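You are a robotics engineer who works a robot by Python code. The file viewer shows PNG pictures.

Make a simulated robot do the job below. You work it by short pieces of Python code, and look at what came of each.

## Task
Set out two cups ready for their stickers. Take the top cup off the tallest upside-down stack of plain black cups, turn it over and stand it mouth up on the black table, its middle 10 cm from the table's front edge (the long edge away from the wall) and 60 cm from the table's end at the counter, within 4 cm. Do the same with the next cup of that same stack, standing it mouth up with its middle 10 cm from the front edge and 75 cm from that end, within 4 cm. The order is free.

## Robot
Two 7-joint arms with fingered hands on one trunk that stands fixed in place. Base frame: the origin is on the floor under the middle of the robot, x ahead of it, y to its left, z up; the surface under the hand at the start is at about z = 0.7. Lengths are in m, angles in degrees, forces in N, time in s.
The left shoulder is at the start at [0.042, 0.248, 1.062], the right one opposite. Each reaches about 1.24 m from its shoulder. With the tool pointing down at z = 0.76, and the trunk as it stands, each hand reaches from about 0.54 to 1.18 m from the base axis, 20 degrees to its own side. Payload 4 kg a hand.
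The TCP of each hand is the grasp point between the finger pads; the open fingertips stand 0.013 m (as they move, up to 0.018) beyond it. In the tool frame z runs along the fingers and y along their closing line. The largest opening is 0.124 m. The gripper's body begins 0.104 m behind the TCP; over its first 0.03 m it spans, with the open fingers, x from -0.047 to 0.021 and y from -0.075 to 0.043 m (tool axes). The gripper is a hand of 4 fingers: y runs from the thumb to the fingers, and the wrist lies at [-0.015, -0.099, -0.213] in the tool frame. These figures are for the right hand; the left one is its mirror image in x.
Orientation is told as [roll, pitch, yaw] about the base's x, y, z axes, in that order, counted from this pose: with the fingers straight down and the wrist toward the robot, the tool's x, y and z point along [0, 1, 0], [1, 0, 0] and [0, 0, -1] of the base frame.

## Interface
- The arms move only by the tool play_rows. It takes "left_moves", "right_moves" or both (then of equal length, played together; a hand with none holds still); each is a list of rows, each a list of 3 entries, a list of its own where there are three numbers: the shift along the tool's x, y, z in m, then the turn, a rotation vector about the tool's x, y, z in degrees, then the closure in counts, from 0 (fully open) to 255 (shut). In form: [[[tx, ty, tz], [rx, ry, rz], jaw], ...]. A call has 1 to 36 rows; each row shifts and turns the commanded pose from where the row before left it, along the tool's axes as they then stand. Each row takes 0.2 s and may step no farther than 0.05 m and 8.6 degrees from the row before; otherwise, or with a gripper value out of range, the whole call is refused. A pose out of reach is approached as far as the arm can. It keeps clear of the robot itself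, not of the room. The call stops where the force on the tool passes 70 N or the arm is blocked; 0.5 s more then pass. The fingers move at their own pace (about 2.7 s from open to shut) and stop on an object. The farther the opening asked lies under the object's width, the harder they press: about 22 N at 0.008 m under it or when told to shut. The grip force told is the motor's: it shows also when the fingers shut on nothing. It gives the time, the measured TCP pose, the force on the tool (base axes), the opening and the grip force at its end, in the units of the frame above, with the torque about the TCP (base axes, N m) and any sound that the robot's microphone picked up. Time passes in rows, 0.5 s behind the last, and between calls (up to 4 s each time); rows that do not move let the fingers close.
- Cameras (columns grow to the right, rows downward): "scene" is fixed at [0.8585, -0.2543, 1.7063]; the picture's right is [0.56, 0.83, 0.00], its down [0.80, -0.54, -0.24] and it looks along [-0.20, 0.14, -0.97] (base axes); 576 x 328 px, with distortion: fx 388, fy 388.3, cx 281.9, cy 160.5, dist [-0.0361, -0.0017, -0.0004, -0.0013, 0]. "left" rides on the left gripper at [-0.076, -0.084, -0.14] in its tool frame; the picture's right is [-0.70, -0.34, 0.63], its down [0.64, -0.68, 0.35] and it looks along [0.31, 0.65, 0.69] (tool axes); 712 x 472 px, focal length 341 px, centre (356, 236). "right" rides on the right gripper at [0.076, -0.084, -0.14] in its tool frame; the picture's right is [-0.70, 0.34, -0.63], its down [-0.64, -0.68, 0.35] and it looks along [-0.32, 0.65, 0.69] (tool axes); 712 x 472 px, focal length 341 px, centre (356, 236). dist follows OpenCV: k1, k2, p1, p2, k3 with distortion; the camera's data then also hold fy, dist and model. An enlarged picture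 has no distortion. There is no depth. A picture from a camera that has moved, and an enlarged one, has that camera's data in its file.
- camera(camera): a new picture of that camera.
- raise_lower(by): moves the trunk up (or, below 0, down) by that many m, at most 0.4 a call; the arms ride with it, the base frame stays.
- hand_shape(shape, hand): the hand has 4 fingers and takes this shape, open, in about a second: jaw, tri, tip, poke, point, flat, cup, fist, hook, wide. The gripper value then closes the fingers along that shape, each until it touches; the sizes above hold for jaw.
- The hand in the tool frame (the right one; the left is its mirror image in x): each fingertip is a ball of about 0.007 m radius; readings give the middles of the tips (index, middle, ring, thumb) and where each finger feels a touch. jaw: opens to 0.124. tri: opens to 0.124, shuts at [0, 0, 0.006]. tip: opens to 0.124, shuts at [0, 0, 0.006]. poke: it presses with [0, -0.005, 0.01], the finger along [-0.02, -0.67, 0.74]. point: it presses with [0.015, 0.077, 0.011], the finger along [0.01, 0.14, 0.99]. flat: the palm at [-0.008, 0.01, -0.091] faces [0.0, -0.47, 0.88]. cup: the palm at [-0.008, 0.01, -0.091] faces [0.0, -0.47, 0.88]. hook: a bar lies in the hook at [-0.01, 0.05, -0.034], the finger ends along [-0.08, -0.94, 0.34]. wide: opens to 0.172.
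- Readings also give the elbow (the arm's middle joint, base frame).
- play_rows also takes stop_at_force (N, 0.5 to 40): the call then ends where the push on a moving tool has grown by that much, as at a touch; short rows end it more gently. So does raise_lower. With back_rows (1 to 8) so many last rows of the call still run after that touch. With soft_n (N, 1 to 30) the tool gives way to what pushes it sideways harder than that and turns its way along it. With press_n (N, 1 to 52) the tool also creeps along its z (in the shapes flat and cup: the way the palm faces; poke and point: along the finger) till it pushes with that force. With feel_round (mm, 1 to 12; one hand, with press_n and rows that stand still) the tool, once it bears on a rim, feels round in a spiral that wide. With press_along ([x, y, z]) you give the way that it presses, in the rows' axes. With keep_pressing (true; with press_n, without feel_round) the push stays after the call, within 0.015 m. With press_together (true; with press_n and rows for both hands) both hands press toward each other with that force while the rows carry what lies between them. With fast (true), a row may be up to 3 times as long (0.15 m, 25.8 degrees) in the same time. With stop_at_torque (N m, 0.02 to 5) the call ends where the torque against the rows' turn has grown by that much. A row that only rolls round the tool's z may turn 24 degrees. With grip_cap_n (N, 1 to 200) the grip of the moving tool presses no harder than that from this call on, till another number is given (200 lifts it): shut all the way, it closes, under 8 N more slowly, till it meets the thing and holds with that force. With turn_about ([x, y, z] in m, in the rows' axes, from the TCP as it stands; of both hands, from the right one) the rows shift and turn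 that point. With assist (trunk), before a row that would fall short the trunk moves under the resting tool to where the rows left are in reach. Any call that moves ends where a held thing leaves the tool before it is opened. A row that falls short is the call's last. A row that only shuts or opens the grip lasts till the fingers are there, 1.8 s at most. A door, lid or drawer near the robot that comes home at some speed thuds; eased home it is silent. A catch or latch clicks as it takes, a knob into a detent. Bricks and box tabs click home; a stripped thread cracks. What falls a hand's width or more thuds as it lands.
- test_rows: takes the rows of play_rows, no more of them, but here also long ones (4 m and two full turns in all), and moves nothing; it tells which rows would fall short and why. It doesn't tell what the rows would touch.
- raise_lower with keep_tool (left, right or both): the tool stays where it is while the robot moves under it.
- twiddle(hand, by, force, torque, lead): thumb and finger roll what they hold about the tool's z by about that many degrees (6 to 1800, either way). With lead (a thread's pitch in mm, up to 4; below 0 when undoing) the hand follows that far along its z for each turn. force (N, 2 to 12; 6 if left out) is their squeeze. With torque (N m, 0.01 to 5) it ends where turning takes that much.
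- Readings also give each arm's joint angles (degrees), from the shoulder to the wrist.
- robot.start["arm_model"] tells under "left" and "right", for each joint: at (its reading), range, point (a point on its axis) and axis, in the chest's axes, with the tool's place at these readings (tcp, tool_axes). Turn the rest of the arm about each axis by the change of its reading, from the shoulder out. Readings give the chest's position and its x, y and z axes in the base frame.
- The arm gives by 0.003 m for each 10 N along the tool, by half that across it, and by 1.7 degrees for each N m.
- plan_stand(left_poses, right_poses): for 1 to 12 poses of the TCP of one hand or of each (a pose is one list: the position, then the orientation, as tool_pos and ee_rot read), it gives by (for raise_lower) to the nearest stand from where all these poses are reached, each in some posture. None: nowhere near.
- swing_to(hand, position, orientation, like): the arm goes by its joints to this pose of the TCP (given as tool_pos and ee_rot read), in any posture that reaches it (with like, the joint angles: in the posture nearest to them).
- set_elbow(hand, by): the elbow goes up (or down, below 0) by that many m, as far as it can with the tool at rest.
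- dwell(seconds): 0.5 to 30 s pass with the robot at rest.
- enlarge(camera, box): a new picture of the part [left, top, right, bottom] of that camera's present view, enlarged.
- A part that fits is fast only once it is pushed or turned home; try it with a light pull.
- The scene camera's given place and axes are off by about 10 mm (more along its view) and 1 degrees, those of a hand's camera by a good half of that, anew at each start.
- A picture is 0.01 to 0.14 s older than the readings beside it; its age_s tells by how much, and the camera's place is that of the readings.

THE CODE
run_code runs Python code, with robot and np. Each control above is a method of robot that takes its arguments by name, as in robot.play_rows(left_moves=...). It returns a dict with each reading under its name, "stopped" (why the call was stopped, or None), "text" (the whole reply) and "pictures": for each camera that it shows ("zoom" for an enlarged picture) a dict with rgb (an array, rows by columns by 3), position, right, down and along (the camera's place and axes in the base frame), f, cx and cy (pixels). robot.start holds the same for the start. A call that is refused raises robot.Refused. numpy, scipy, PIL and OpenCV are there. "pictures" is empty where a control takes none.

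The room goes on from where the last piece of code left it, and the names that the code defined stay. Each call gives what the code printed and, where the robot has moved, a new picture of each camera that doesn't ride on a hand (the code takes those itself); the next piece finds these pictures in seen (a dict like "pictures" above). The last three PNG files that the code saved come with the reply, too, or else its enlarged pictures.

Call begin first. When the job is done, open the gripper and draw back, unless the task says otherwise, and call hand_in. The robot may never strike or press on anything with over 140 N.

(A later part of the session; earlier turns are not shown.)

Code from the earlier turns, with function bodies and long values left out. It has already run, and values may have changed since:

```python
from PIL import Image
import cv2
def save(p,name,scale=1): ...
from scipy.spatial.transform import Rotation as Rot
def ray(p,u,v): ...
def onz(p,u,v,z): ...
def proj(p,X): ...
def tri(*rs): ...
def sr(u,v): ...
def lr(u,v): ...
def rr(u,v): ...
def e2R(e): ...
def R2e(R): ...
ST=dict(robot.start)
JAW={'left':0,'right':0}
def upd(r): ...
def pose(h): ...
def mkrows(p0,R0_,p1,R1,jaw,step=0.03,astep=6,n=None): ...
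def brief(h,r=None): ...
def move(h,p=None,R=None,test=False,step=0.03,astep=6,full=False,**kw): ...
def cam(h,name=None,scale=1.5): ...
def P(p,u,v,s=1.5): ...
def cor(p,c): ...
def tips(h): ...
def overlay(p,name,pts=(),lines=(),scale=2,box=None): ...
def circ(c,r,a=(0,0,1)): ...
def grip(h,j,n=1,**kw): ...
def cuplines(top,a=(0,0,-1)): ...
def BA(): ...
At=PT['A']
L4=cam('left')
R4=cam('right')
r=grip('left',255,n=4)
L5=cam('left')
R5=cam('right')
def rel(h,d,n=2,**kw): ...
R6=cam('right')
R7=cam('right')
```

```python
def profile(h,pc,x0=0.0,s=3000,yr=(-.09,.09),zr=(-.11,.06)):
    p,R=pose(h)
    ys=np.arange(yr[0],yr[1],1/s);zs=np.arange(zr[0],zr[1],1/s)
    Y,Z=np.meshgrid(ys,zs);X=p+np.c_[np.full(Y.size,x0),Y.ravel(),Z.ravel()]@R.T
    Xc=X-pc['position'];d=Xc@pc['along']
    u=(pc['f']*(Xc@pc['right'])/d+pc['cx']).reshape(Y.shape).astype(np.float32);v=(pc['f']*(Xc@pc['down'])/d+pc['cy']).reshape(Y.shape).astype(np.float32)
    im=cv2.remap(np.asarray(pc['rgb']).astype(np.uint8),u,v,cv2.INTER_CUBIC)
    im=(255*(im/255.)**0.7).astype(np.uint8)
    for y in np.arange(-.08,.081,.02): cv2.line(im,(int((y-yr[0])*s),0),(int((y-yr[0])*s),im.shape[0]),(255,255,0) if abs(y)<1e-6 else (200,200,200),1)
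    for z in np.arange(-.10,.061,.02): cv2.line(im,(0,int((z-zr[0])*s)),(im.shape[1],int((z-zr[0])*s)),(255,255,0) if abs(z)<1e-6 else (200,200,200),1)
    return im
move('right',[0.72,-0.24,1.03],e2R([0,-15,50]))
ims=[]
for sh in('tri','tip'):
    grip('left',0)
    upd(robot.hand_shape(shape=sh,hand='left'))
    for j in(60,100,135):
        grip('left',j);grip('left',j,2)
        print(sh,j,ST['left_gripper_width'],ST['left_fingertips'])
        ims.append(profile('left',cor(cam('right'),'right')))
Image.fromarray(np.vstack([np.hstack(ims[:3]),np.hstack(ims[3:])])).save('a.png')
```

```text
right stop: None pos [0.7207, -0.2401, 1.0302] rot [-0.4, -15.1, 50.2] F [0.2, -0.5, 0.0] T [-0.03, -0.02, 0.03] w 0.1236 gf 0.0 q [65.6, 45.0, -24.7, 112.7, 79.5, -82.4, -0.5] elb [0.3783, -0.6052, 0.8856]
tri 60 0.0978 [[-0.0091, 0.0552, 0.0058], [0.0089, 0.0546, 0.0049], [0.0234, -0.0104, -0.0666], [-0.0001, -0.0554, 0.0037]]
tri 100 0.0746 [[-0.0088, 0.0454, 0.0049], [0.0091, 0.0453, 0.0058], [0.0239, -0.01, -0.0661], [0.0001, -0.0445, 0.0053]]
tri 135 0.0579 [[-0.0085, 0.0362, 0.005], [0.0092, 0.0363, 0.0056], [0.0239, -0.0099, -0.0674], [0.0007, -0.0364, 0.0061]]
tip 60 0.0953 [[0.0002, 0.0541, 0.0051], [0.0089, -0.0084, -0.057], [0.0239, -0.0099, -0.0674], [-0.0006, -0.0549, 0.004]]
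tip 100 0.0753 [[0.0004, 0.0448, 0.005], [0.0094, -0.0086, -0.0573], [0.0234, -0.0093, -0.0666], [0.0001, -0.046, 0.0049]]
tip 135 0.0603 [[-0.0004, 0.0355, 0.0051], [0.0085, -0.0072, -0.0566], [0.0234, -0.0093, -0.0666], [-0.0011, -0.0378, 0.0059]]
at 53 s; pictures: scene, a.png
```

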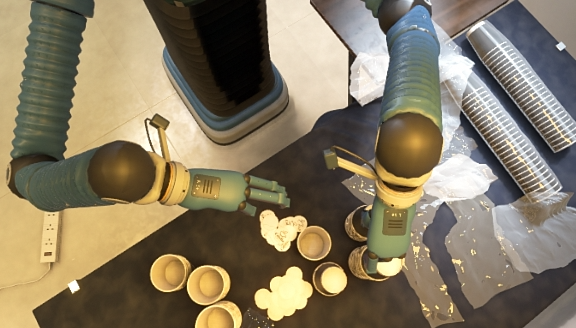

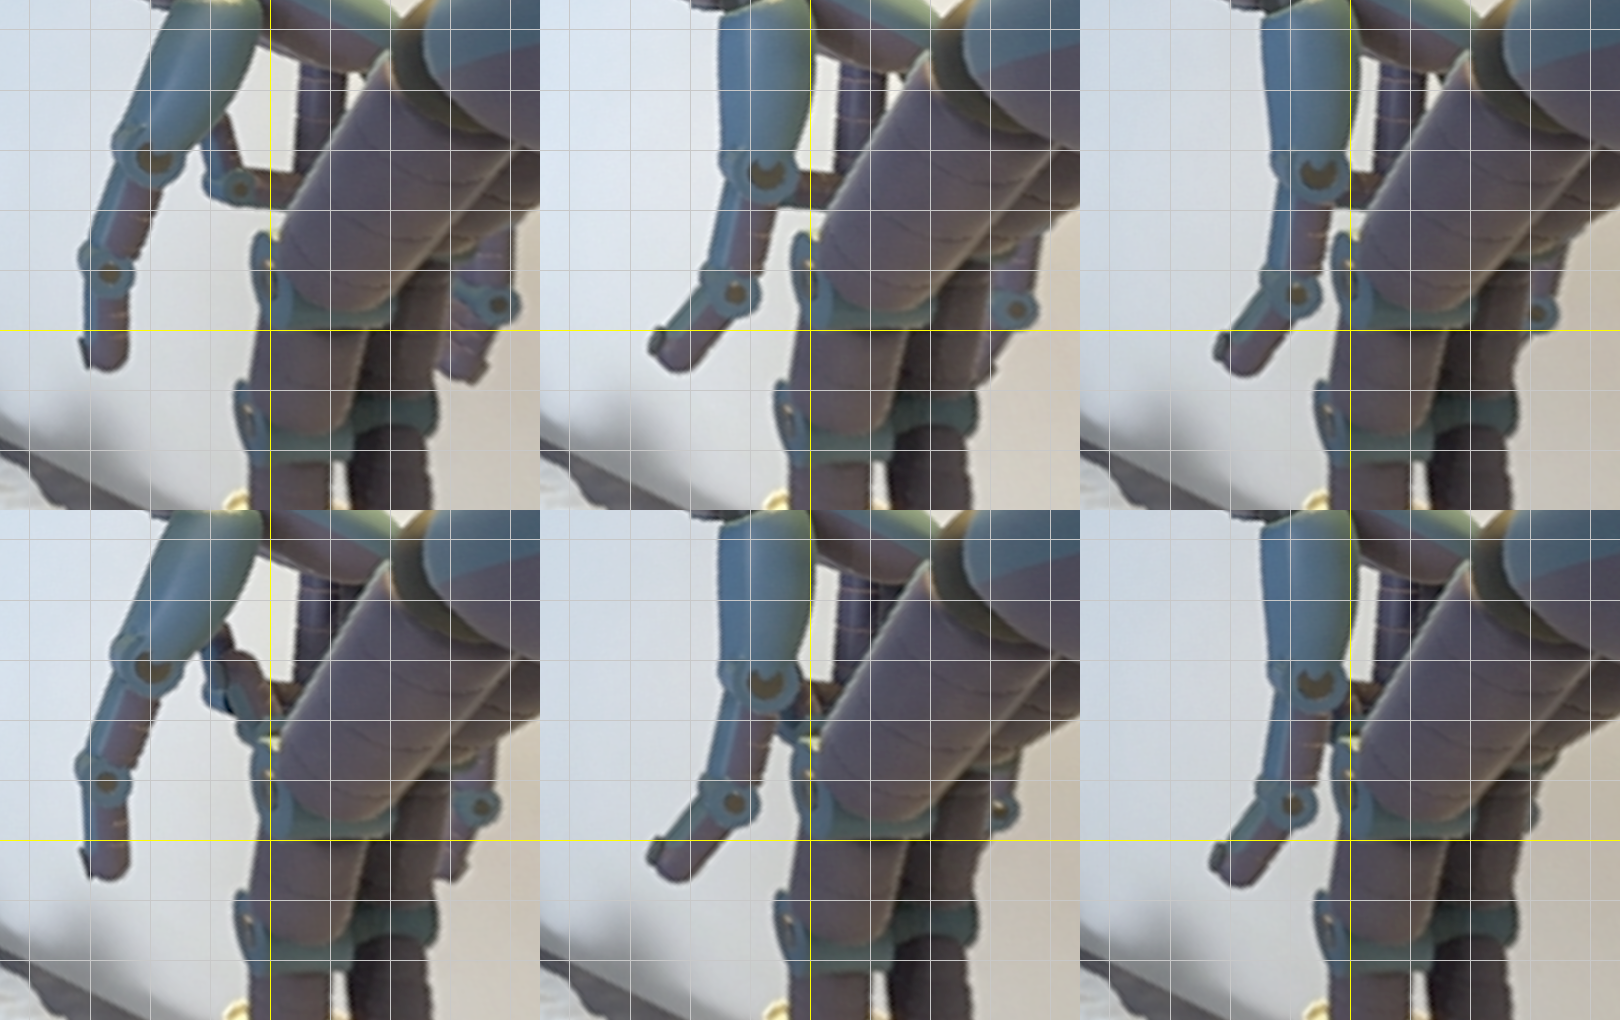

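```python
move('right',[0.70,-0.29,1.06],e2R([0,-22,33]))
ims=[]
for sh,js in(('tri',(65,78,90,105)),('wide',(105,120,135,155))):
    grip('left',0)
    upd(robot.hand_shape(shape=sh,hand='left'))
    for j in js:
        grip('left',j);grip('left',j,3)
        print(sh,j,ST['left_gripper_width'],ST['left_fingertips'])
        ims.append(profile('left',cor(cam('right'),'right'),s=2500,zr=(-.11,.03)))
Image.fromarray(np.vstack([np.hstack(ims[:4]),np.hstack(ims[4:])])).save('a.png')
```

```text
right stop: None pos [0.7016, -0.2886, 1.058] rot [0.2, -22.0, 33.4] F [0.6, 1.0, 0.2] T [0.0, 0.03, -0.01] w 0.1236 gf 0.0 q [61.2, 51.2, -19.0, 120.4, 69.9, -78.1, 14.4] elb [0.3281, -0.6466, 0.8877]
tri 65 0.0921 [[-0.0089, 0.0529, 0.0048], [0.0083, 0.0527, 0.0047], [0.0234, -0.0093, -0.0666], [0.0004, -0.0545, 0.0029]]
tri 78 0.086 [[-0.009, 0.05, 0.0054], [0.0095, 0.0502, 0.0049], [0.0238, -0.0093, -0.0671], [0.0004, -0.0515, 0.0044]]
tri 90 0.0799 [[-0.0089, 0.047, 0.0051], [0.0092, 0.0475, 0.005], [0.0228, -0.0094, -0.0679], [0.0003, -0.0481, 0.0045]]
tri 105 0.0742 [[-0.0092, 0.0432, 0.0053], [0.0095, 0.0442, 0.0046], [0.0239, -0.0103, -0.0673], [0.0003, -0.0445, 0.0044]]
wide 105 0.1003 [[-0.0081, 0.0574, 0.0052], [0.0092, 0.0582, 0.0048], [0.0257, 0.0581, 0.0], [0.0005, -0.0584, 0.0038]]
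wide 120 0.0915 [[-0.0085, 0.0529, 0.0051], [0.0086, 0.0526, 0.0049], [0.025, 0.0541, 0.0], [-0.0006, -0.0538, 0.0058]]
wide 135 0.0825 [[-0.0083, 0.0479, 0.0051], [0.0094, 0.0472, 0.0054], [0.0251, 0.0484, -0.0005], [0.0, -0.0483, 0.0046]]
wide 155 0.0665 [[-0.0081, 0.0406, 0.0051], [0.0087, 0.0411, 0.0049], [0.0255, 0.0424, 0.0002], [-0.0002, -0.0421, 0.0051]]
at 78 s; pictures: scene, a.png
```

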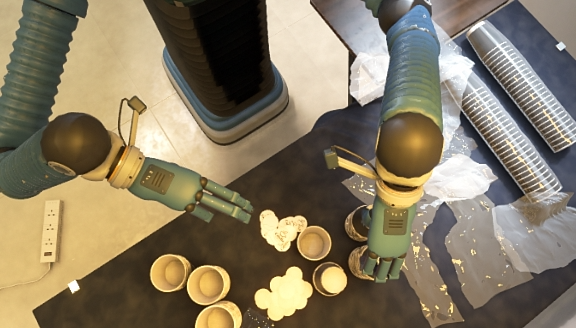

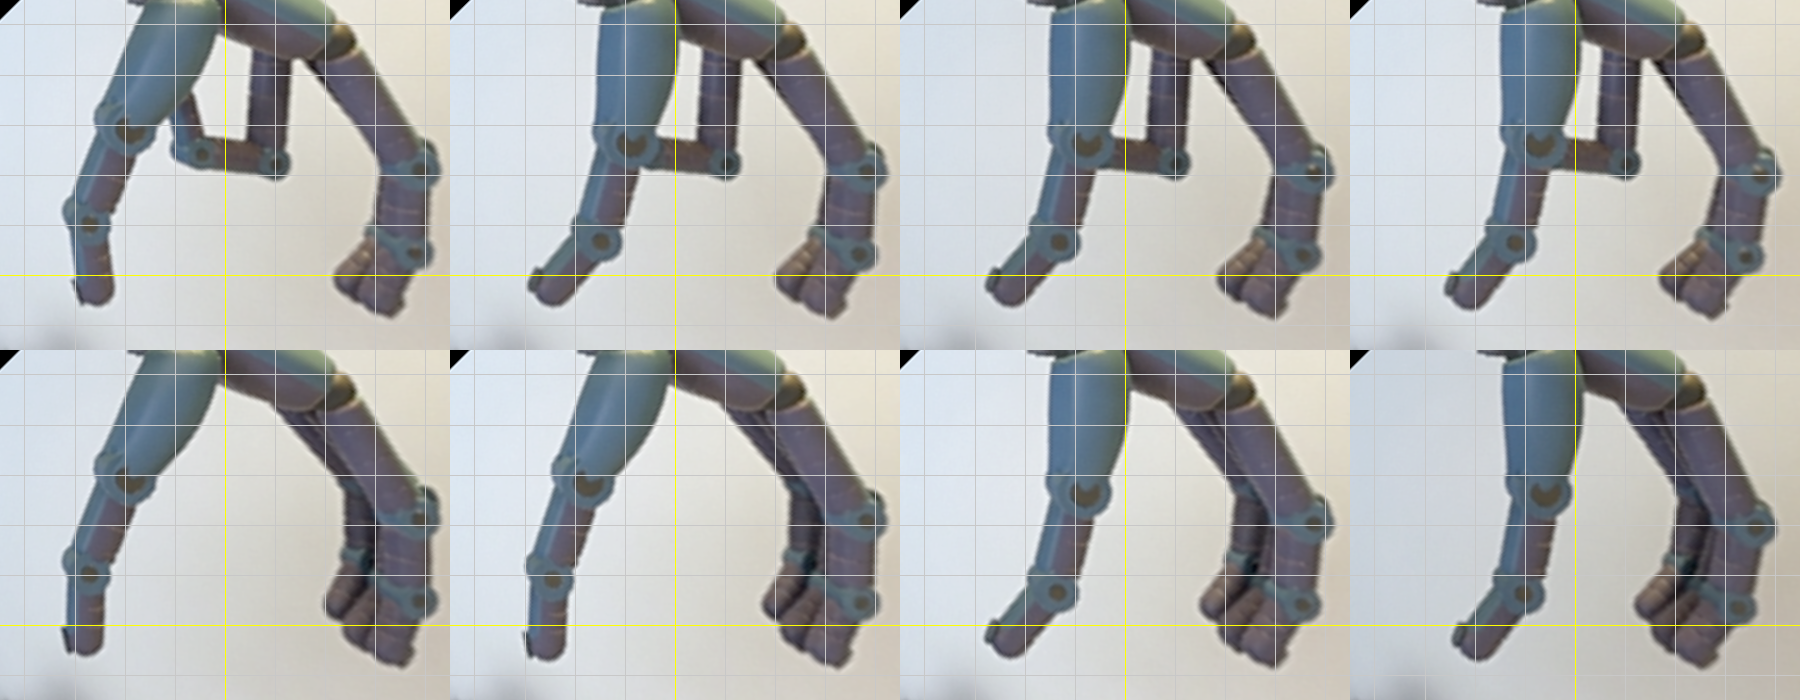

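```python
grip('left',0);upd(robot.hand_shape(shape='tri',hand='left'));grip('left',45)
def Rx(a): return Rot.from_euler('x',a,degrees=True).as_matrix()
def Rz(a): return Rot.from_euler('z',a,degrees=True).as_matrix()
GB=np.array([0,0.0126,-0.0175])
def gpose(bottom,Rc):
    Rt=Rc@Rx(-15);return np.array(bottom)-Rt@GB,Rt
Rc0=e2R([0,0,10])
def fine(h,p,R,tol=0.0008,n=2):
    for i in range(n):
        p0,R0_=pose(h);e=np.array(p)-p0
        if np.linalg.norm(e)<tol: break
        rv=Rot.from_matrix(R0_.T@R).as_rotvec()
        upd(robot.play_rows(**{h+'_moves':[[(R0_.T@e*0.7).tolist(),(np.degrees(rv)*0.7).tolist(),JAW[h]],[[0,0,0],[0,0,0],JAW[h]]]}))
    print('err',pose(h)[0]-p)
p,Rt=gpose(At+[0,0,0.07],Rc0);move('left',p,Rt)
move('right',[0.76,-0.30,1.02],e2R([0,-15,30]))
def look(top=None,a=(0,0,-1)):
    global LL,RR
    LL=cor(cam('left'),'left');RR=cor(cam('right'),'right')
    ls=cuplines(top,a) if top is not None else []
    overlay(LL,'a.png',[(tips('left'),'red')],ls,3,[230,160,620,472])
    overlay(RR,'b.png',[(tips('left'),'red')],ls,4,[150,0,450,250])
look(At)
```

```text
left stop: None pos [0.9565, -0.0772, 0.9837] rot [-0.4, -14.6, 10.0] F [-0.6, 0.6, -1.2] T [0.0, 0.0, 0.0] w 0.1014 gf 0.0 q [84.8, 5.6, -53.9, 75.8, 18.0, -92.4, 55.8] elb [0.5524, 0.271, 0.9577]
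right stop: None pos [0.758, -0.301, 1.0191] rot [0.0, -15.0, 29.9] F [-0.4, -0.6, 0.6] T [0.01, 0.02, -0.03] w 0.1236 gf 0.1 q [64.8, 48.1, -25.3, 112.1, 66.0, -81.6, 12.6] elb [0.3583, -0.6246, 0.8905]
at 85 s; pictures: scene, a.png, b.png
```

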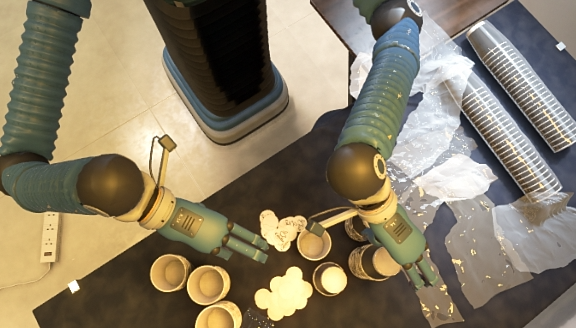

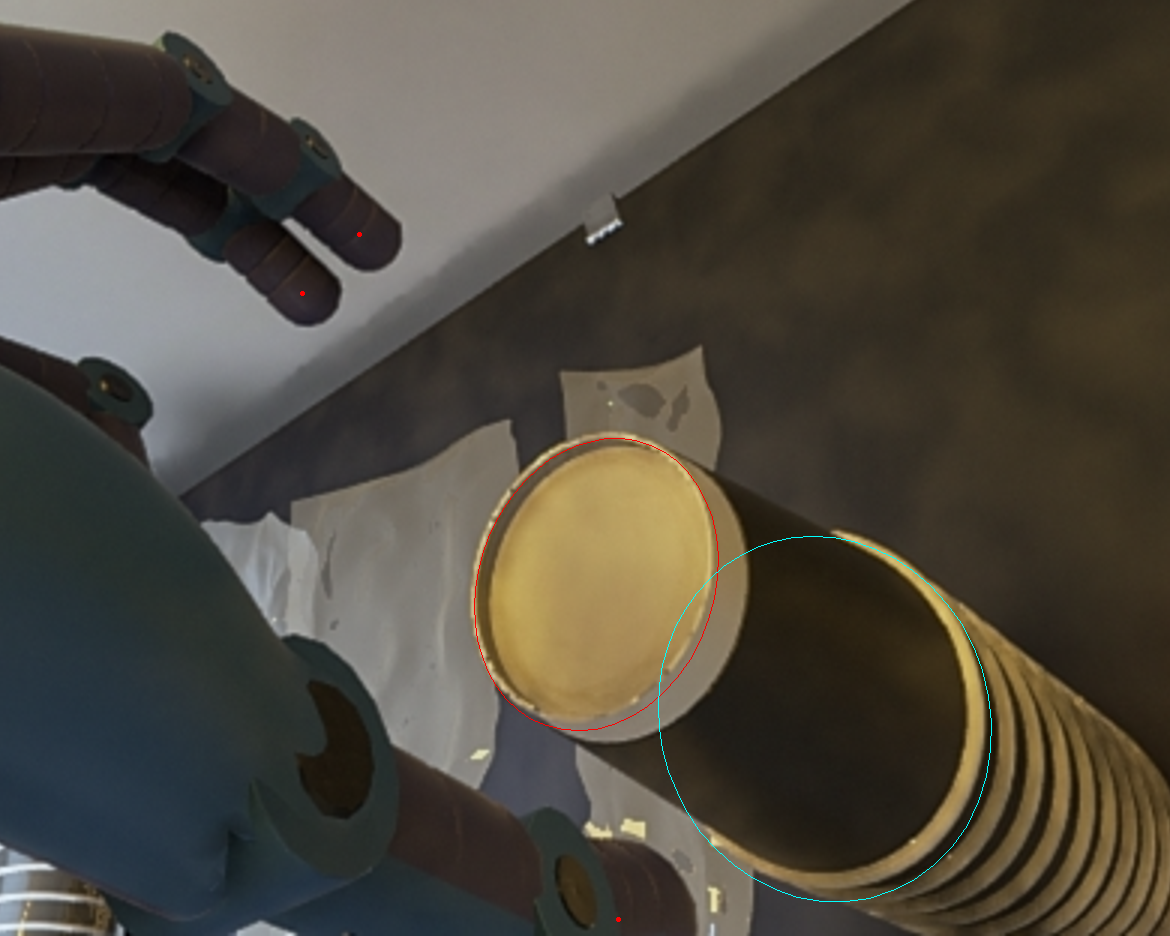

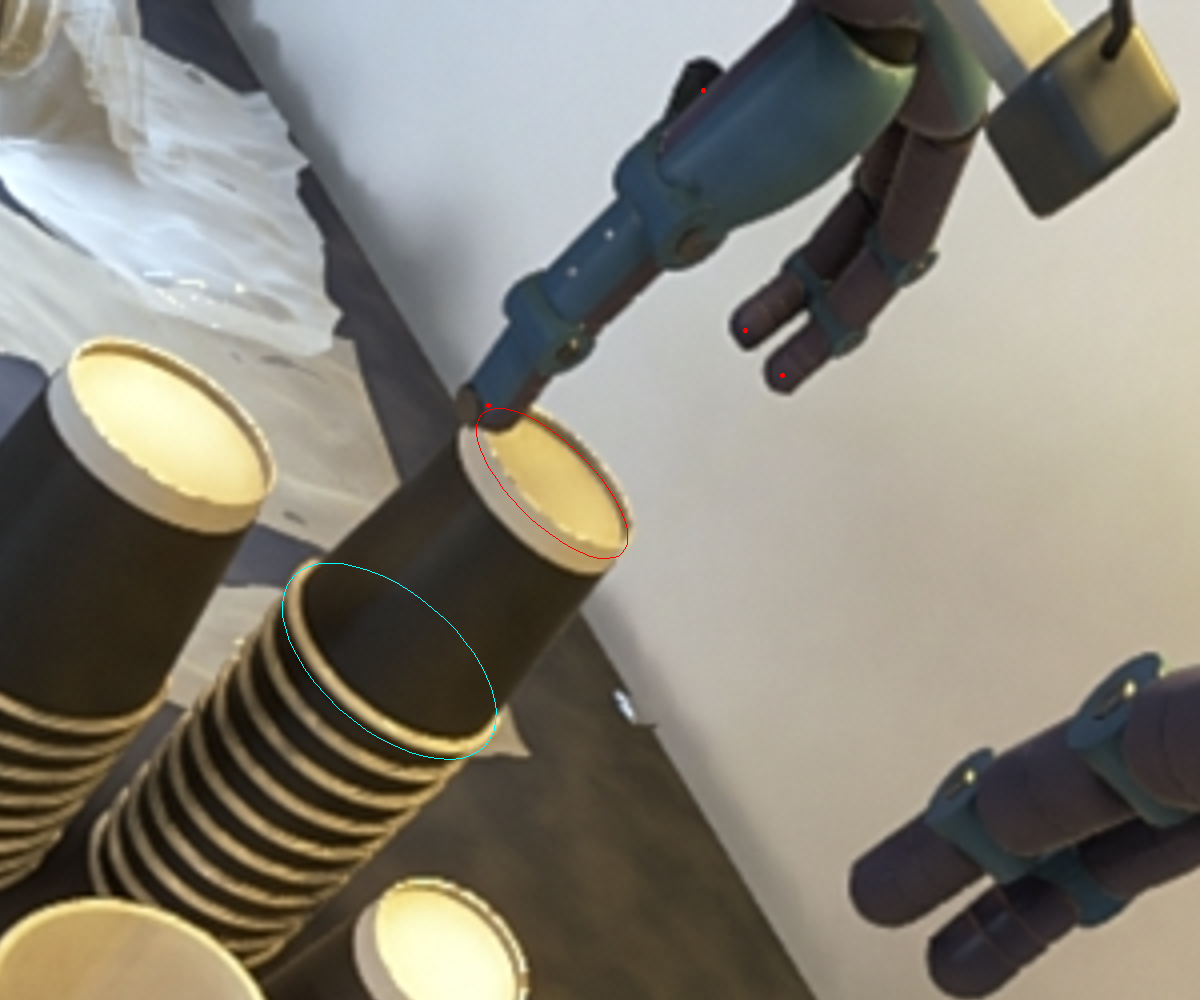

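```python
At=np.array([0.9652,-0.0745,0.9343])
p,Rt=gpose(At,Rc0);move('left',p,Rt,step=0.01,stop_at_force=4);fine('left',p,Rt)
grip('left',82,grip_cap_n=4);grip('left',82,2);brief('left');print(ST.get('left_touch'),ST['left_fingertips'])
look(At)
```

```text
left stop: None pos [0.9591, -0.0747, 0.9149] rot [0.2, -14.9, 10.3] F [0.2, -0.2, 0.1] T [0.0, 0.01, 0.02] w 0.1014 gf 0.1 q [80.8, 6.6, -56.2, 76.8, 15.4, -89.8, 58.1] elb [0.5415, 0.2759, 0.9153]
err [ 0.0009 -0.0005  0.0017]
left stop: None pos [0.9586, -0.0763, 0.9157] rot [0.0, -15.2, 9.8] F [0.8, 0.2, 0.4] T [0.02, -0.02, -0.01] w 0.0841 gf 0.0 q [80.5, 6.8, -56.2, 77.2, 15.3, -89.3, 58.1] elb [0.5402, 0.2808, 0.9168]
[[-0.0067, 0.034, 0.0054], [0.008, 0.0358, 0.0051], None, [-0.0011, -0.0223, -0.0103]] [[-0.0093, 0.0492, 0.0053], [0.0092, 0.0488, 0.0051], [0.024, -0.0099, -0.0672], [-0.0001, -0.0503, 0.0043]]
at 92 s; pictures: scene, a.png, b.png
```

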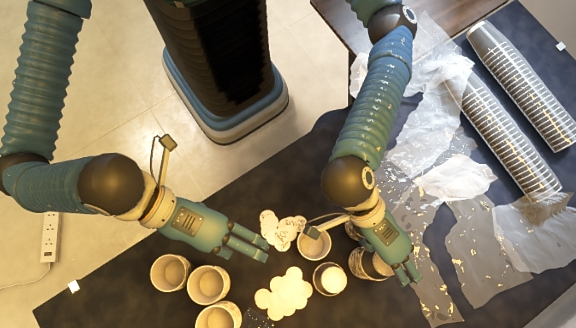

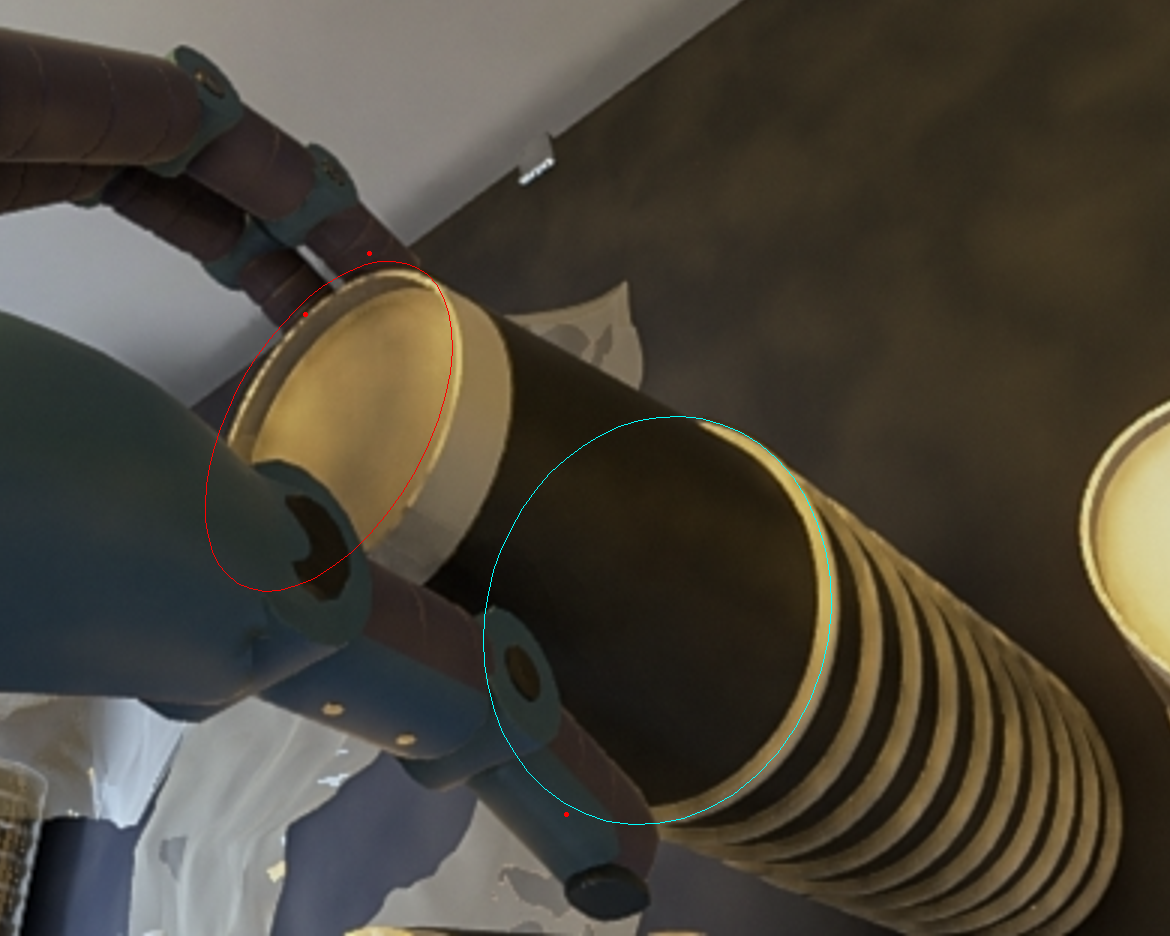

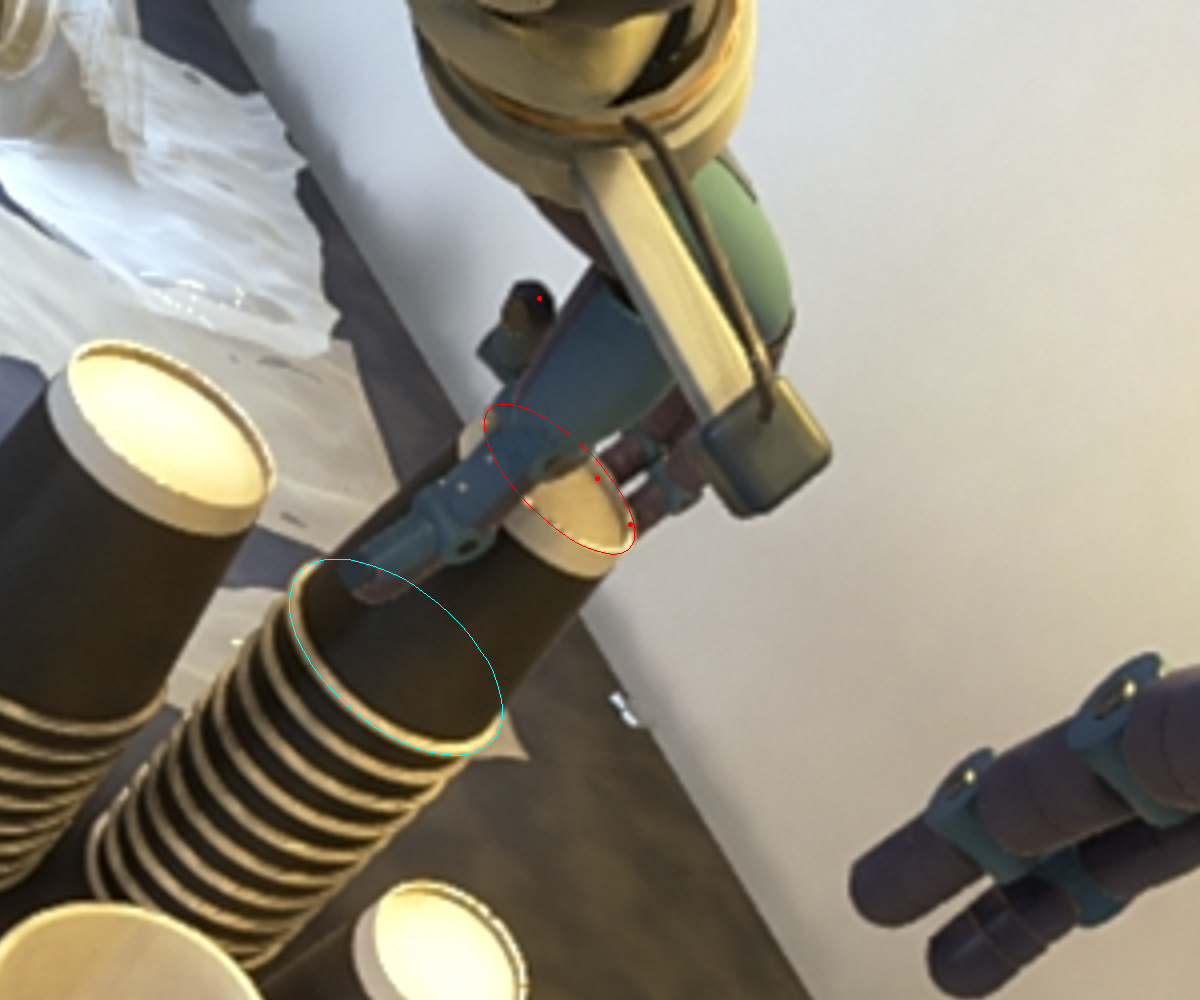

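```python
def upd(r):
    for k in('left_touch','right_touch','left_mean force','right_mean force'): ST.pop(k,None)
    for k,v in r.items():
        if k!='pictures': ST[k]=v
    return r
grip('left',255,grip_cap_n=4);grip('left',255,4);brief('left');print(ST.get('left_touch'),ST['left_fingertips'],ST.get('left_mean force'))
LLa=cor(cam('left'),'left');overlay(LLa,'c.png',[(tips('left'),'red')],cuplines(At),3,[230,160,620,472])
r=rel('left',[0,0,0.02],8);print(ST.get('left_touch'),[l for l in r['text'].split('\n') if 'sound' in l or 'heard' in l])
look(At+[0,0,.02])
```

```text
left stop: None pos [0.9586, -0.0763, 0.9158] rot [-0.1, -15.2, 9.7] F [0.5, 0.2, 0.8] T [-0.04, -0.03, 0.03] w 0.0654 gf 3.9 q [80.5, 6.8, -56.2, 77.2, 15.3, -89.3, 58.1] elb [0.5402, 0.2808, 0.9168]
[[-0.0072, 0.0357, 0.0036], [0.0083, 0.0364, 0.0044], None, [-0.0017, -0.0196, -0.014]] [[-0.009, 0.0396, 0.0047], [0.0095, 0.0414, 0.0042], [0.0239, -0.0085, -0.076], [-0.0001, -0.0402, 0.0062]] [-0.07, 0.24, 0.38]
left stop: None pos [0.9588, -0.0767, 0.9343] rot [0.0, -15.2, 9.8] F [0.3, 0.0, -0.5] T [0.01, -0.01, -0.01] w 0.0604 gf 3.9 q [82.0, 6.6, -56.1, 76.7, 16.4, -89.9, 57.8] elb [0.5459, 0.2773, 0.9322]
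[[-0.0082, 0.033, 0.004], [0.0084, 0.0326, 0.0038], None, [-0.0016, -0.0173, -0.0143]] []
at 96 s; pictures: scene, c.png, a.png, b.png
```

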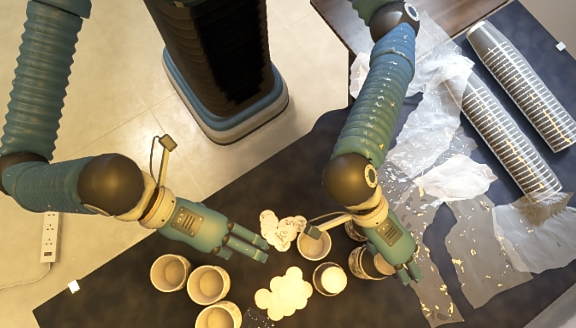

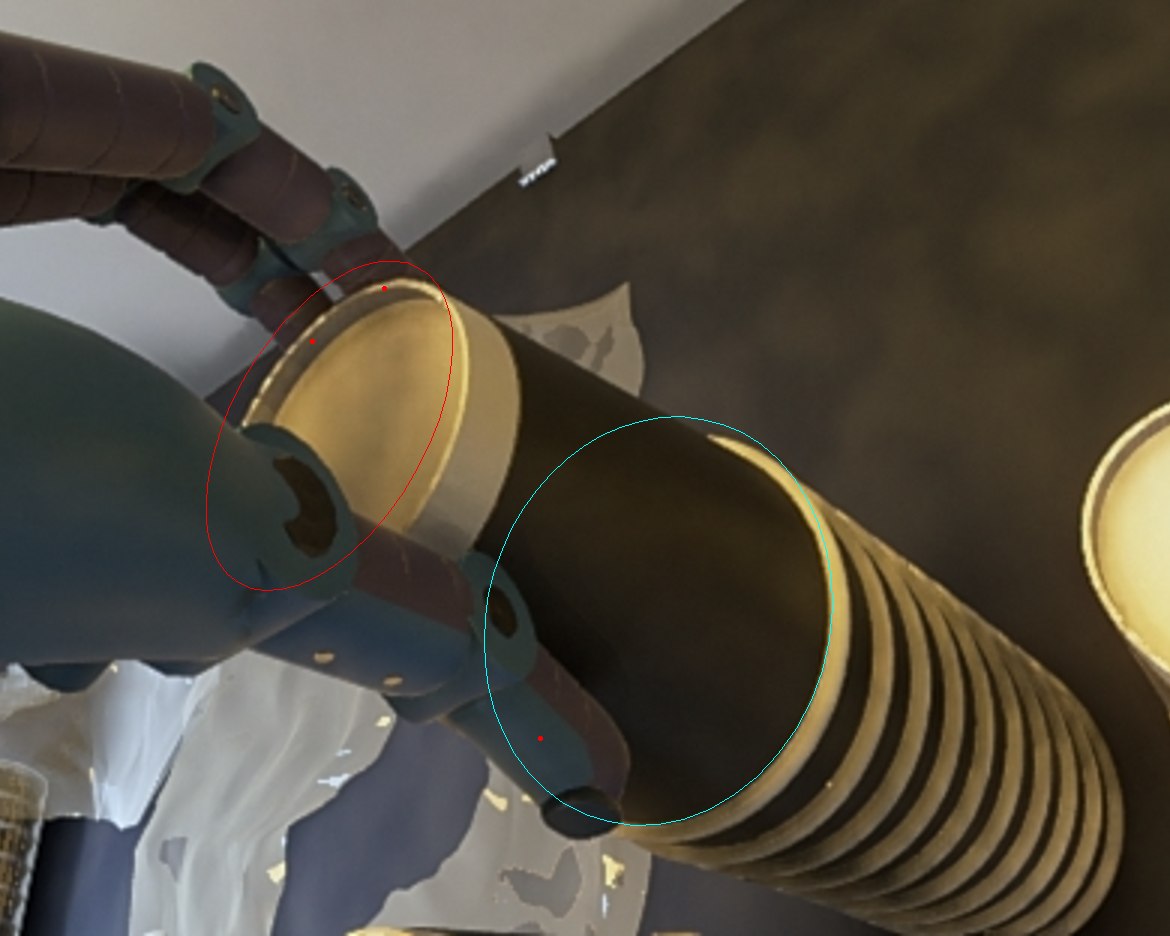

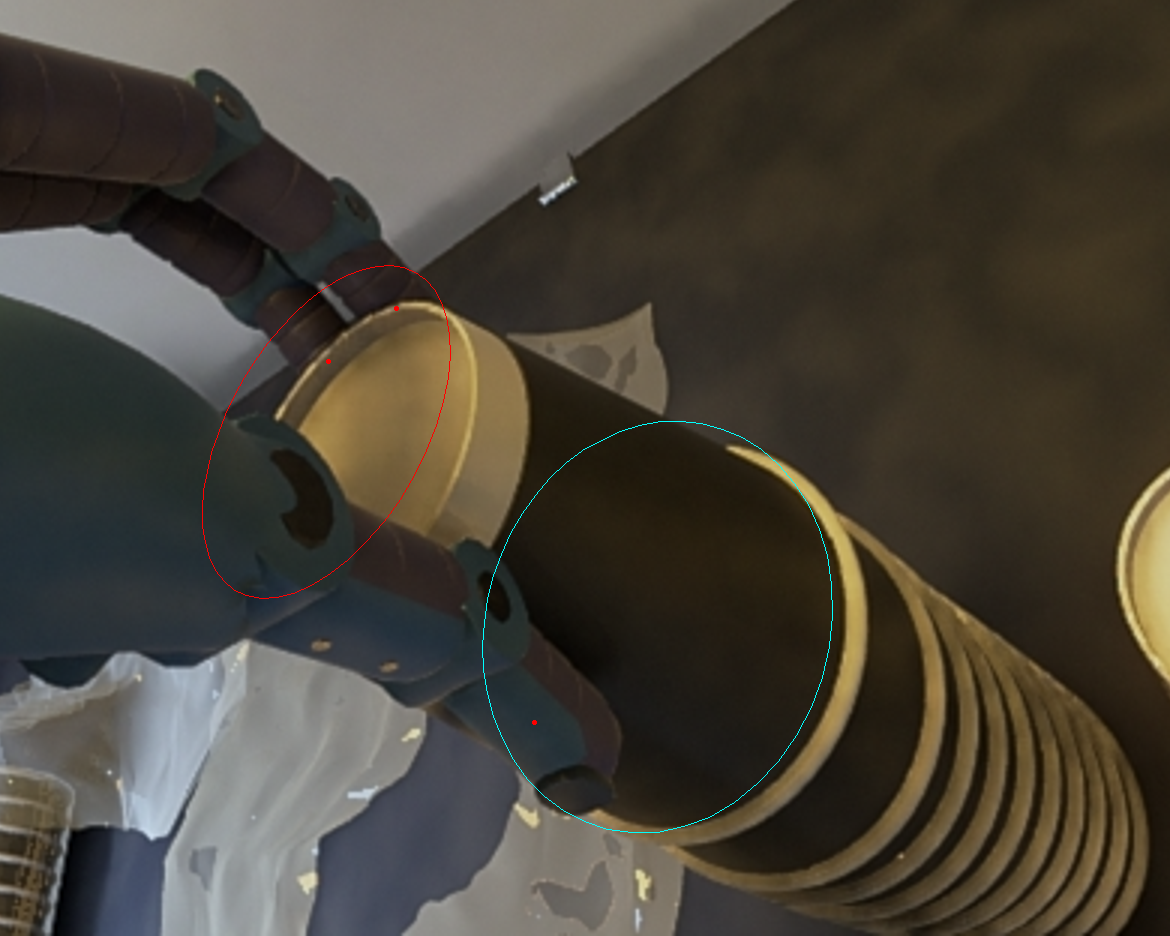

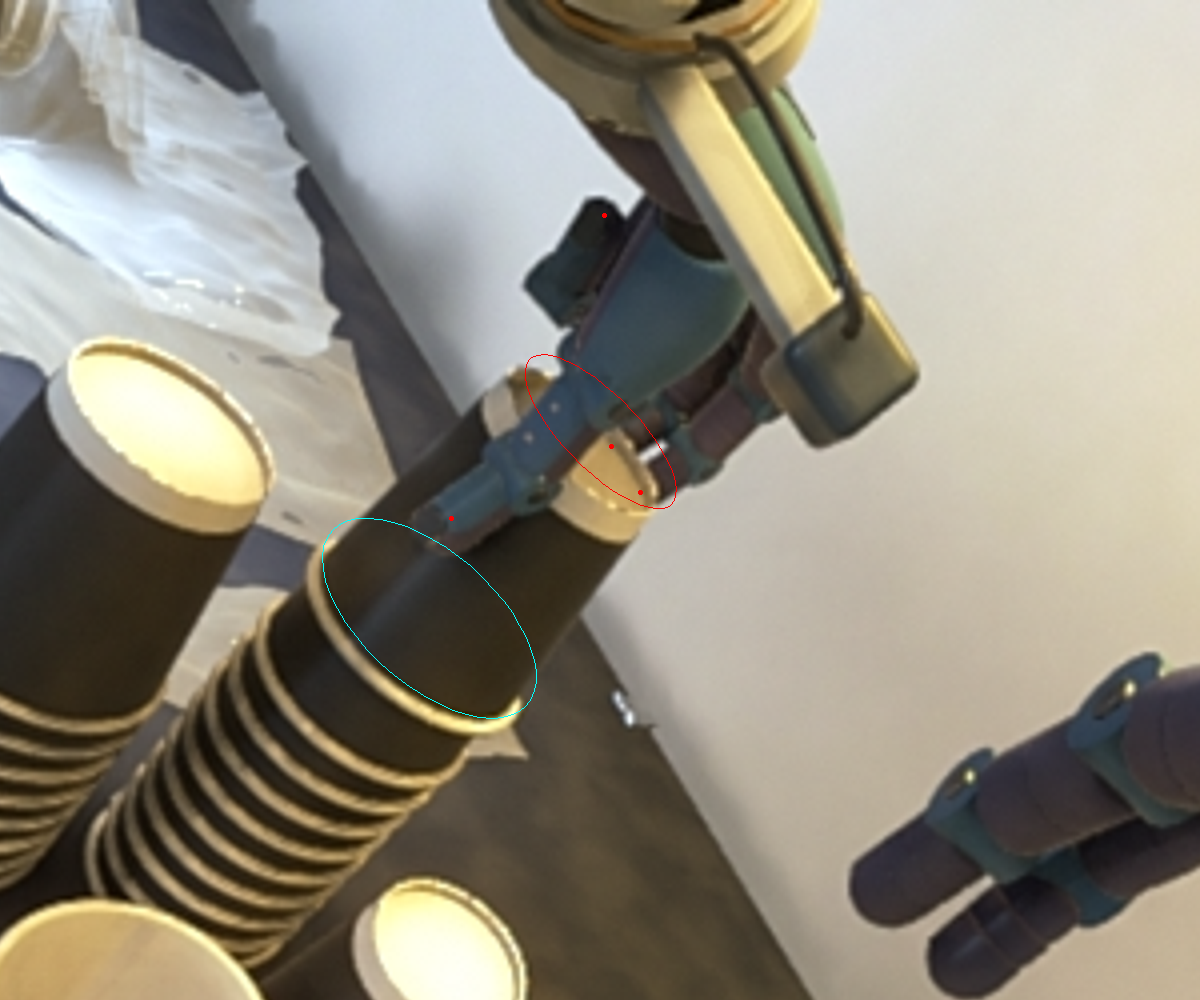

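```python
for i in range(2):
    r=upd(robot.dwell(seconds=2));print(ST['left_gripper_width'],ST['left_gripper_force'],ST.get('left_touch'),ST['left_fingertips'])
z=robot.enlarge(camera='left',box=[280,220,560,460]);save(z['pictures']['zoom'],'z.png',1.6)
z=robot.enlarge(camera='right',box=[190,60,350,220]);save(z['pictures']['zoom'],'z2.png',1.6)
```

```text
0.0609 4.2 [[-0.0084, 0.0322, 0.004], [0.0081, 0.0338, 0.0045], None, [-0.0008, -0.0168, -0.0151]] [[-0.0086, 0.0367, 0.0048], [0.0088, 0.0377, 0.0051], [0.0243, -0.008, -0.0763], [0.0005, -0.0373, 0.007]]
0.0599 4.3 [[-0.0077, 0.0317, 0.0037], [0.0082, 0.0327, 0.0046], None, [-0.0018, -0.0174, -0.0154]] [[-0.0086, 0.0367, 0.0048], [0.0088, 0.0377, 0.0051], [0.0243, -0.008, -0.0763], [-0.0008, -0.0387, 0.0067]]
at 100 s; pictures: scene, z.png, z2.png
```

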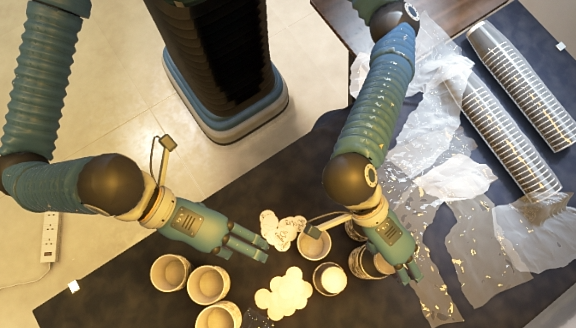

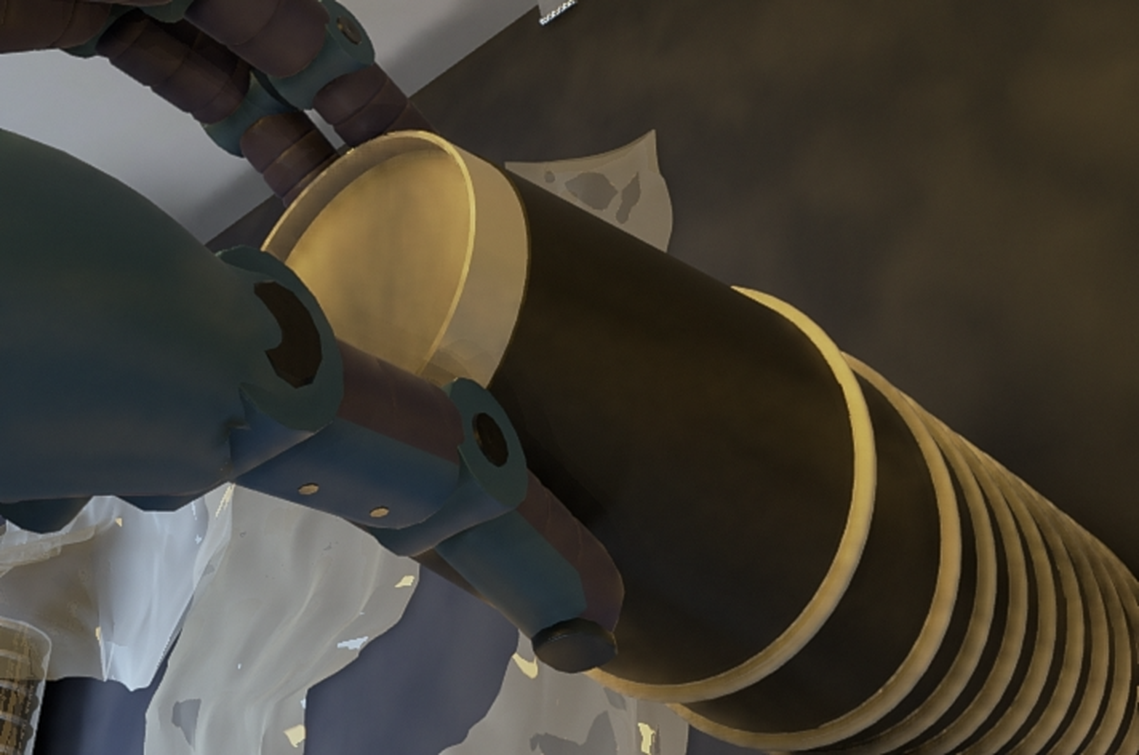

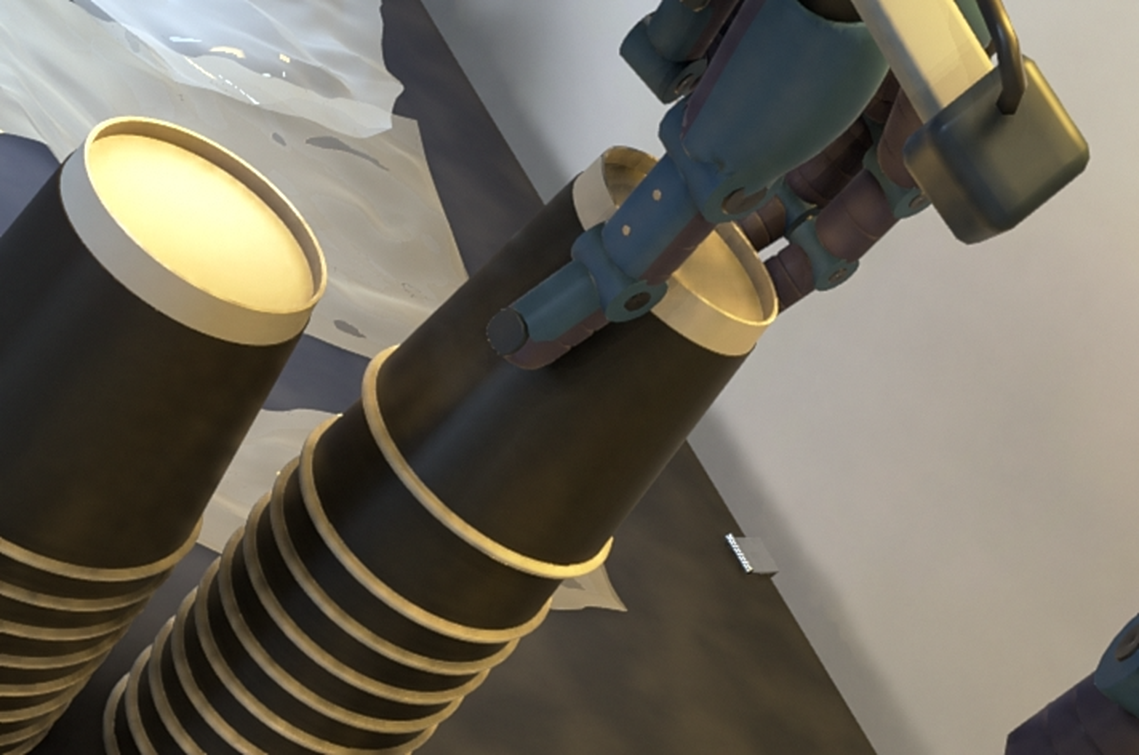

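```python
grip('left',255,5,grip_cap_n=2.5);print(ST['left_gripper_width'],ST['left_gripper_force'],ST.get('left_touch'))
r=upd(robot.dwell(seconds=2));print(ST['left_gripper_width'],ST['left_gripper_force'],ST.get('left_touch'),ST['left_fingertips'])
z=robot.enlarge(camera='left',box=[280,220,560,460]);save(z['pictures']['zoom'],'z.png',1.6)
z=robot.enlarge(camera='right',box=[190,60,350,220]);save(z['pictures']['zoom'],'z2.png',1.6)
```

```text
0.0604 2.6 [[-0.0074, 0.0322, 0.0042], [0.0079, 0.0332, 0.0043], None, [-0.002, -0.0182, -0.0148]]
0.0604 2.4 [[-0.0079, 0.0324, 0.0039], [0.0084, 0.0329, 0.0042], None, [-0.0021, -0.0176, -0.0151]] [[-0.0086, 0.0367, 0.0048], [0.0088, 0.0377, 0.0051], [0.0234, -0.0093, -0.0732], [-0.0008, -0.0387, 0.0067]]
at 103 s; pictures: scene, z.png, z2.png
```

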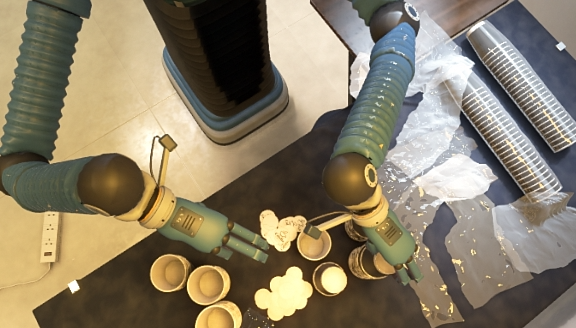

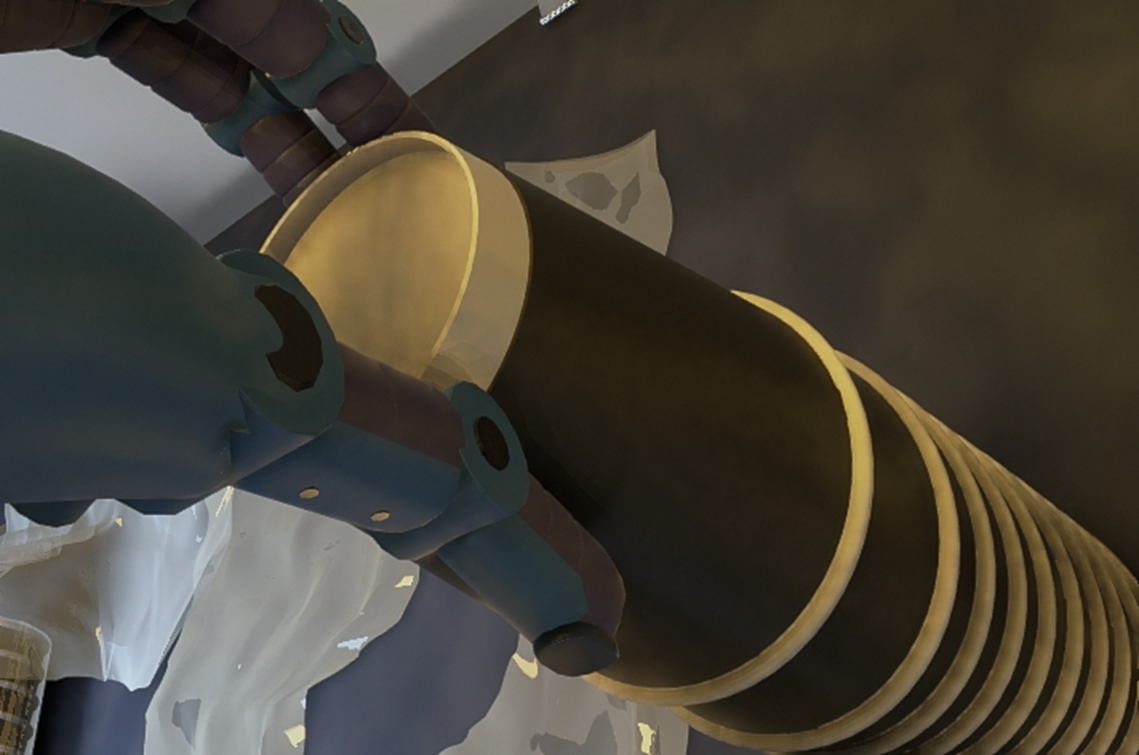

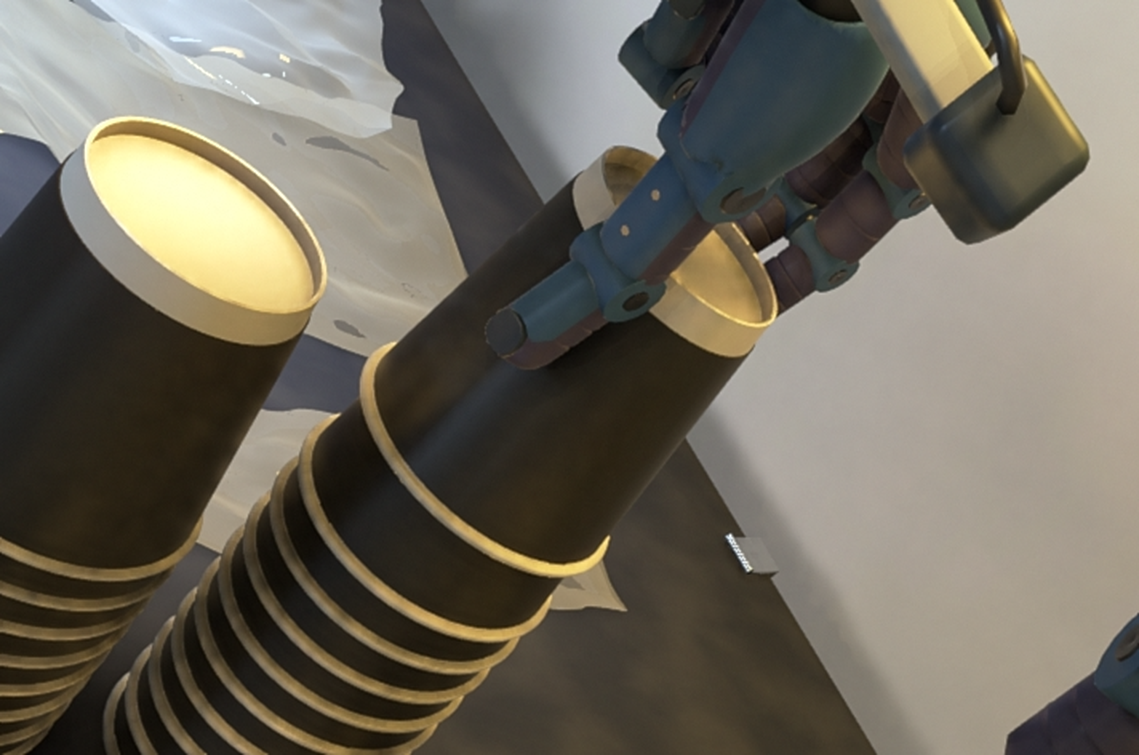

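```python
rel('left',[0.001,0,0.04],10,grip_cap_n=3);rel('left',[0,0,0.06],10);print(ST.get('left_touch'))
LL=cor(cam('left'),'left');RR=cor(cam('right'),'right')
p,R=pose('left');b=p+R@GB;a=R@Rx(15)[:,2]
overlay(LL,'a.png',[(tips('left'),'red')],cuplines(b,a),3,[230,160,620,472])
overlay(RR,'b.png',[(tips('left'),'red')],cuplines(b,a),4,[150,0,450,250])
```

```text
left stop: None pos [0.9597, -0.0775, 0.9754] rot [0.0, -15.2, 9.8] F [0.4, -0.4, -0.2] T [0.0, -0.01, 0.0] w 0.0607 gf 3.1 q [84.3, 5.8, -54.6, 76.0, 17.4, -91.7, 56.1] elb [0.5504, 0.2728, 0.9519]
left stop: None pos [0.9592, -0.0758, 1.0339] rot [0.0, -15.2, 9.8] F [-0.3, -0.2, -1.1] T [-0.01, 0.02, 0.01] w 0.0607 gf 3.0 q [88.5, 4.8, -53.1, 74.1, 19.5, -93.8, 54.2] elb [0.5569, 0.2614, 0.9888]
[[-0.0072, 0.032, 0.0038], [0.0075, 0.0332, 0.0042], None, [-0.0021, -0.0171, -0.0143]]
at 108 s; pictures: scene, a.png, b.png
```

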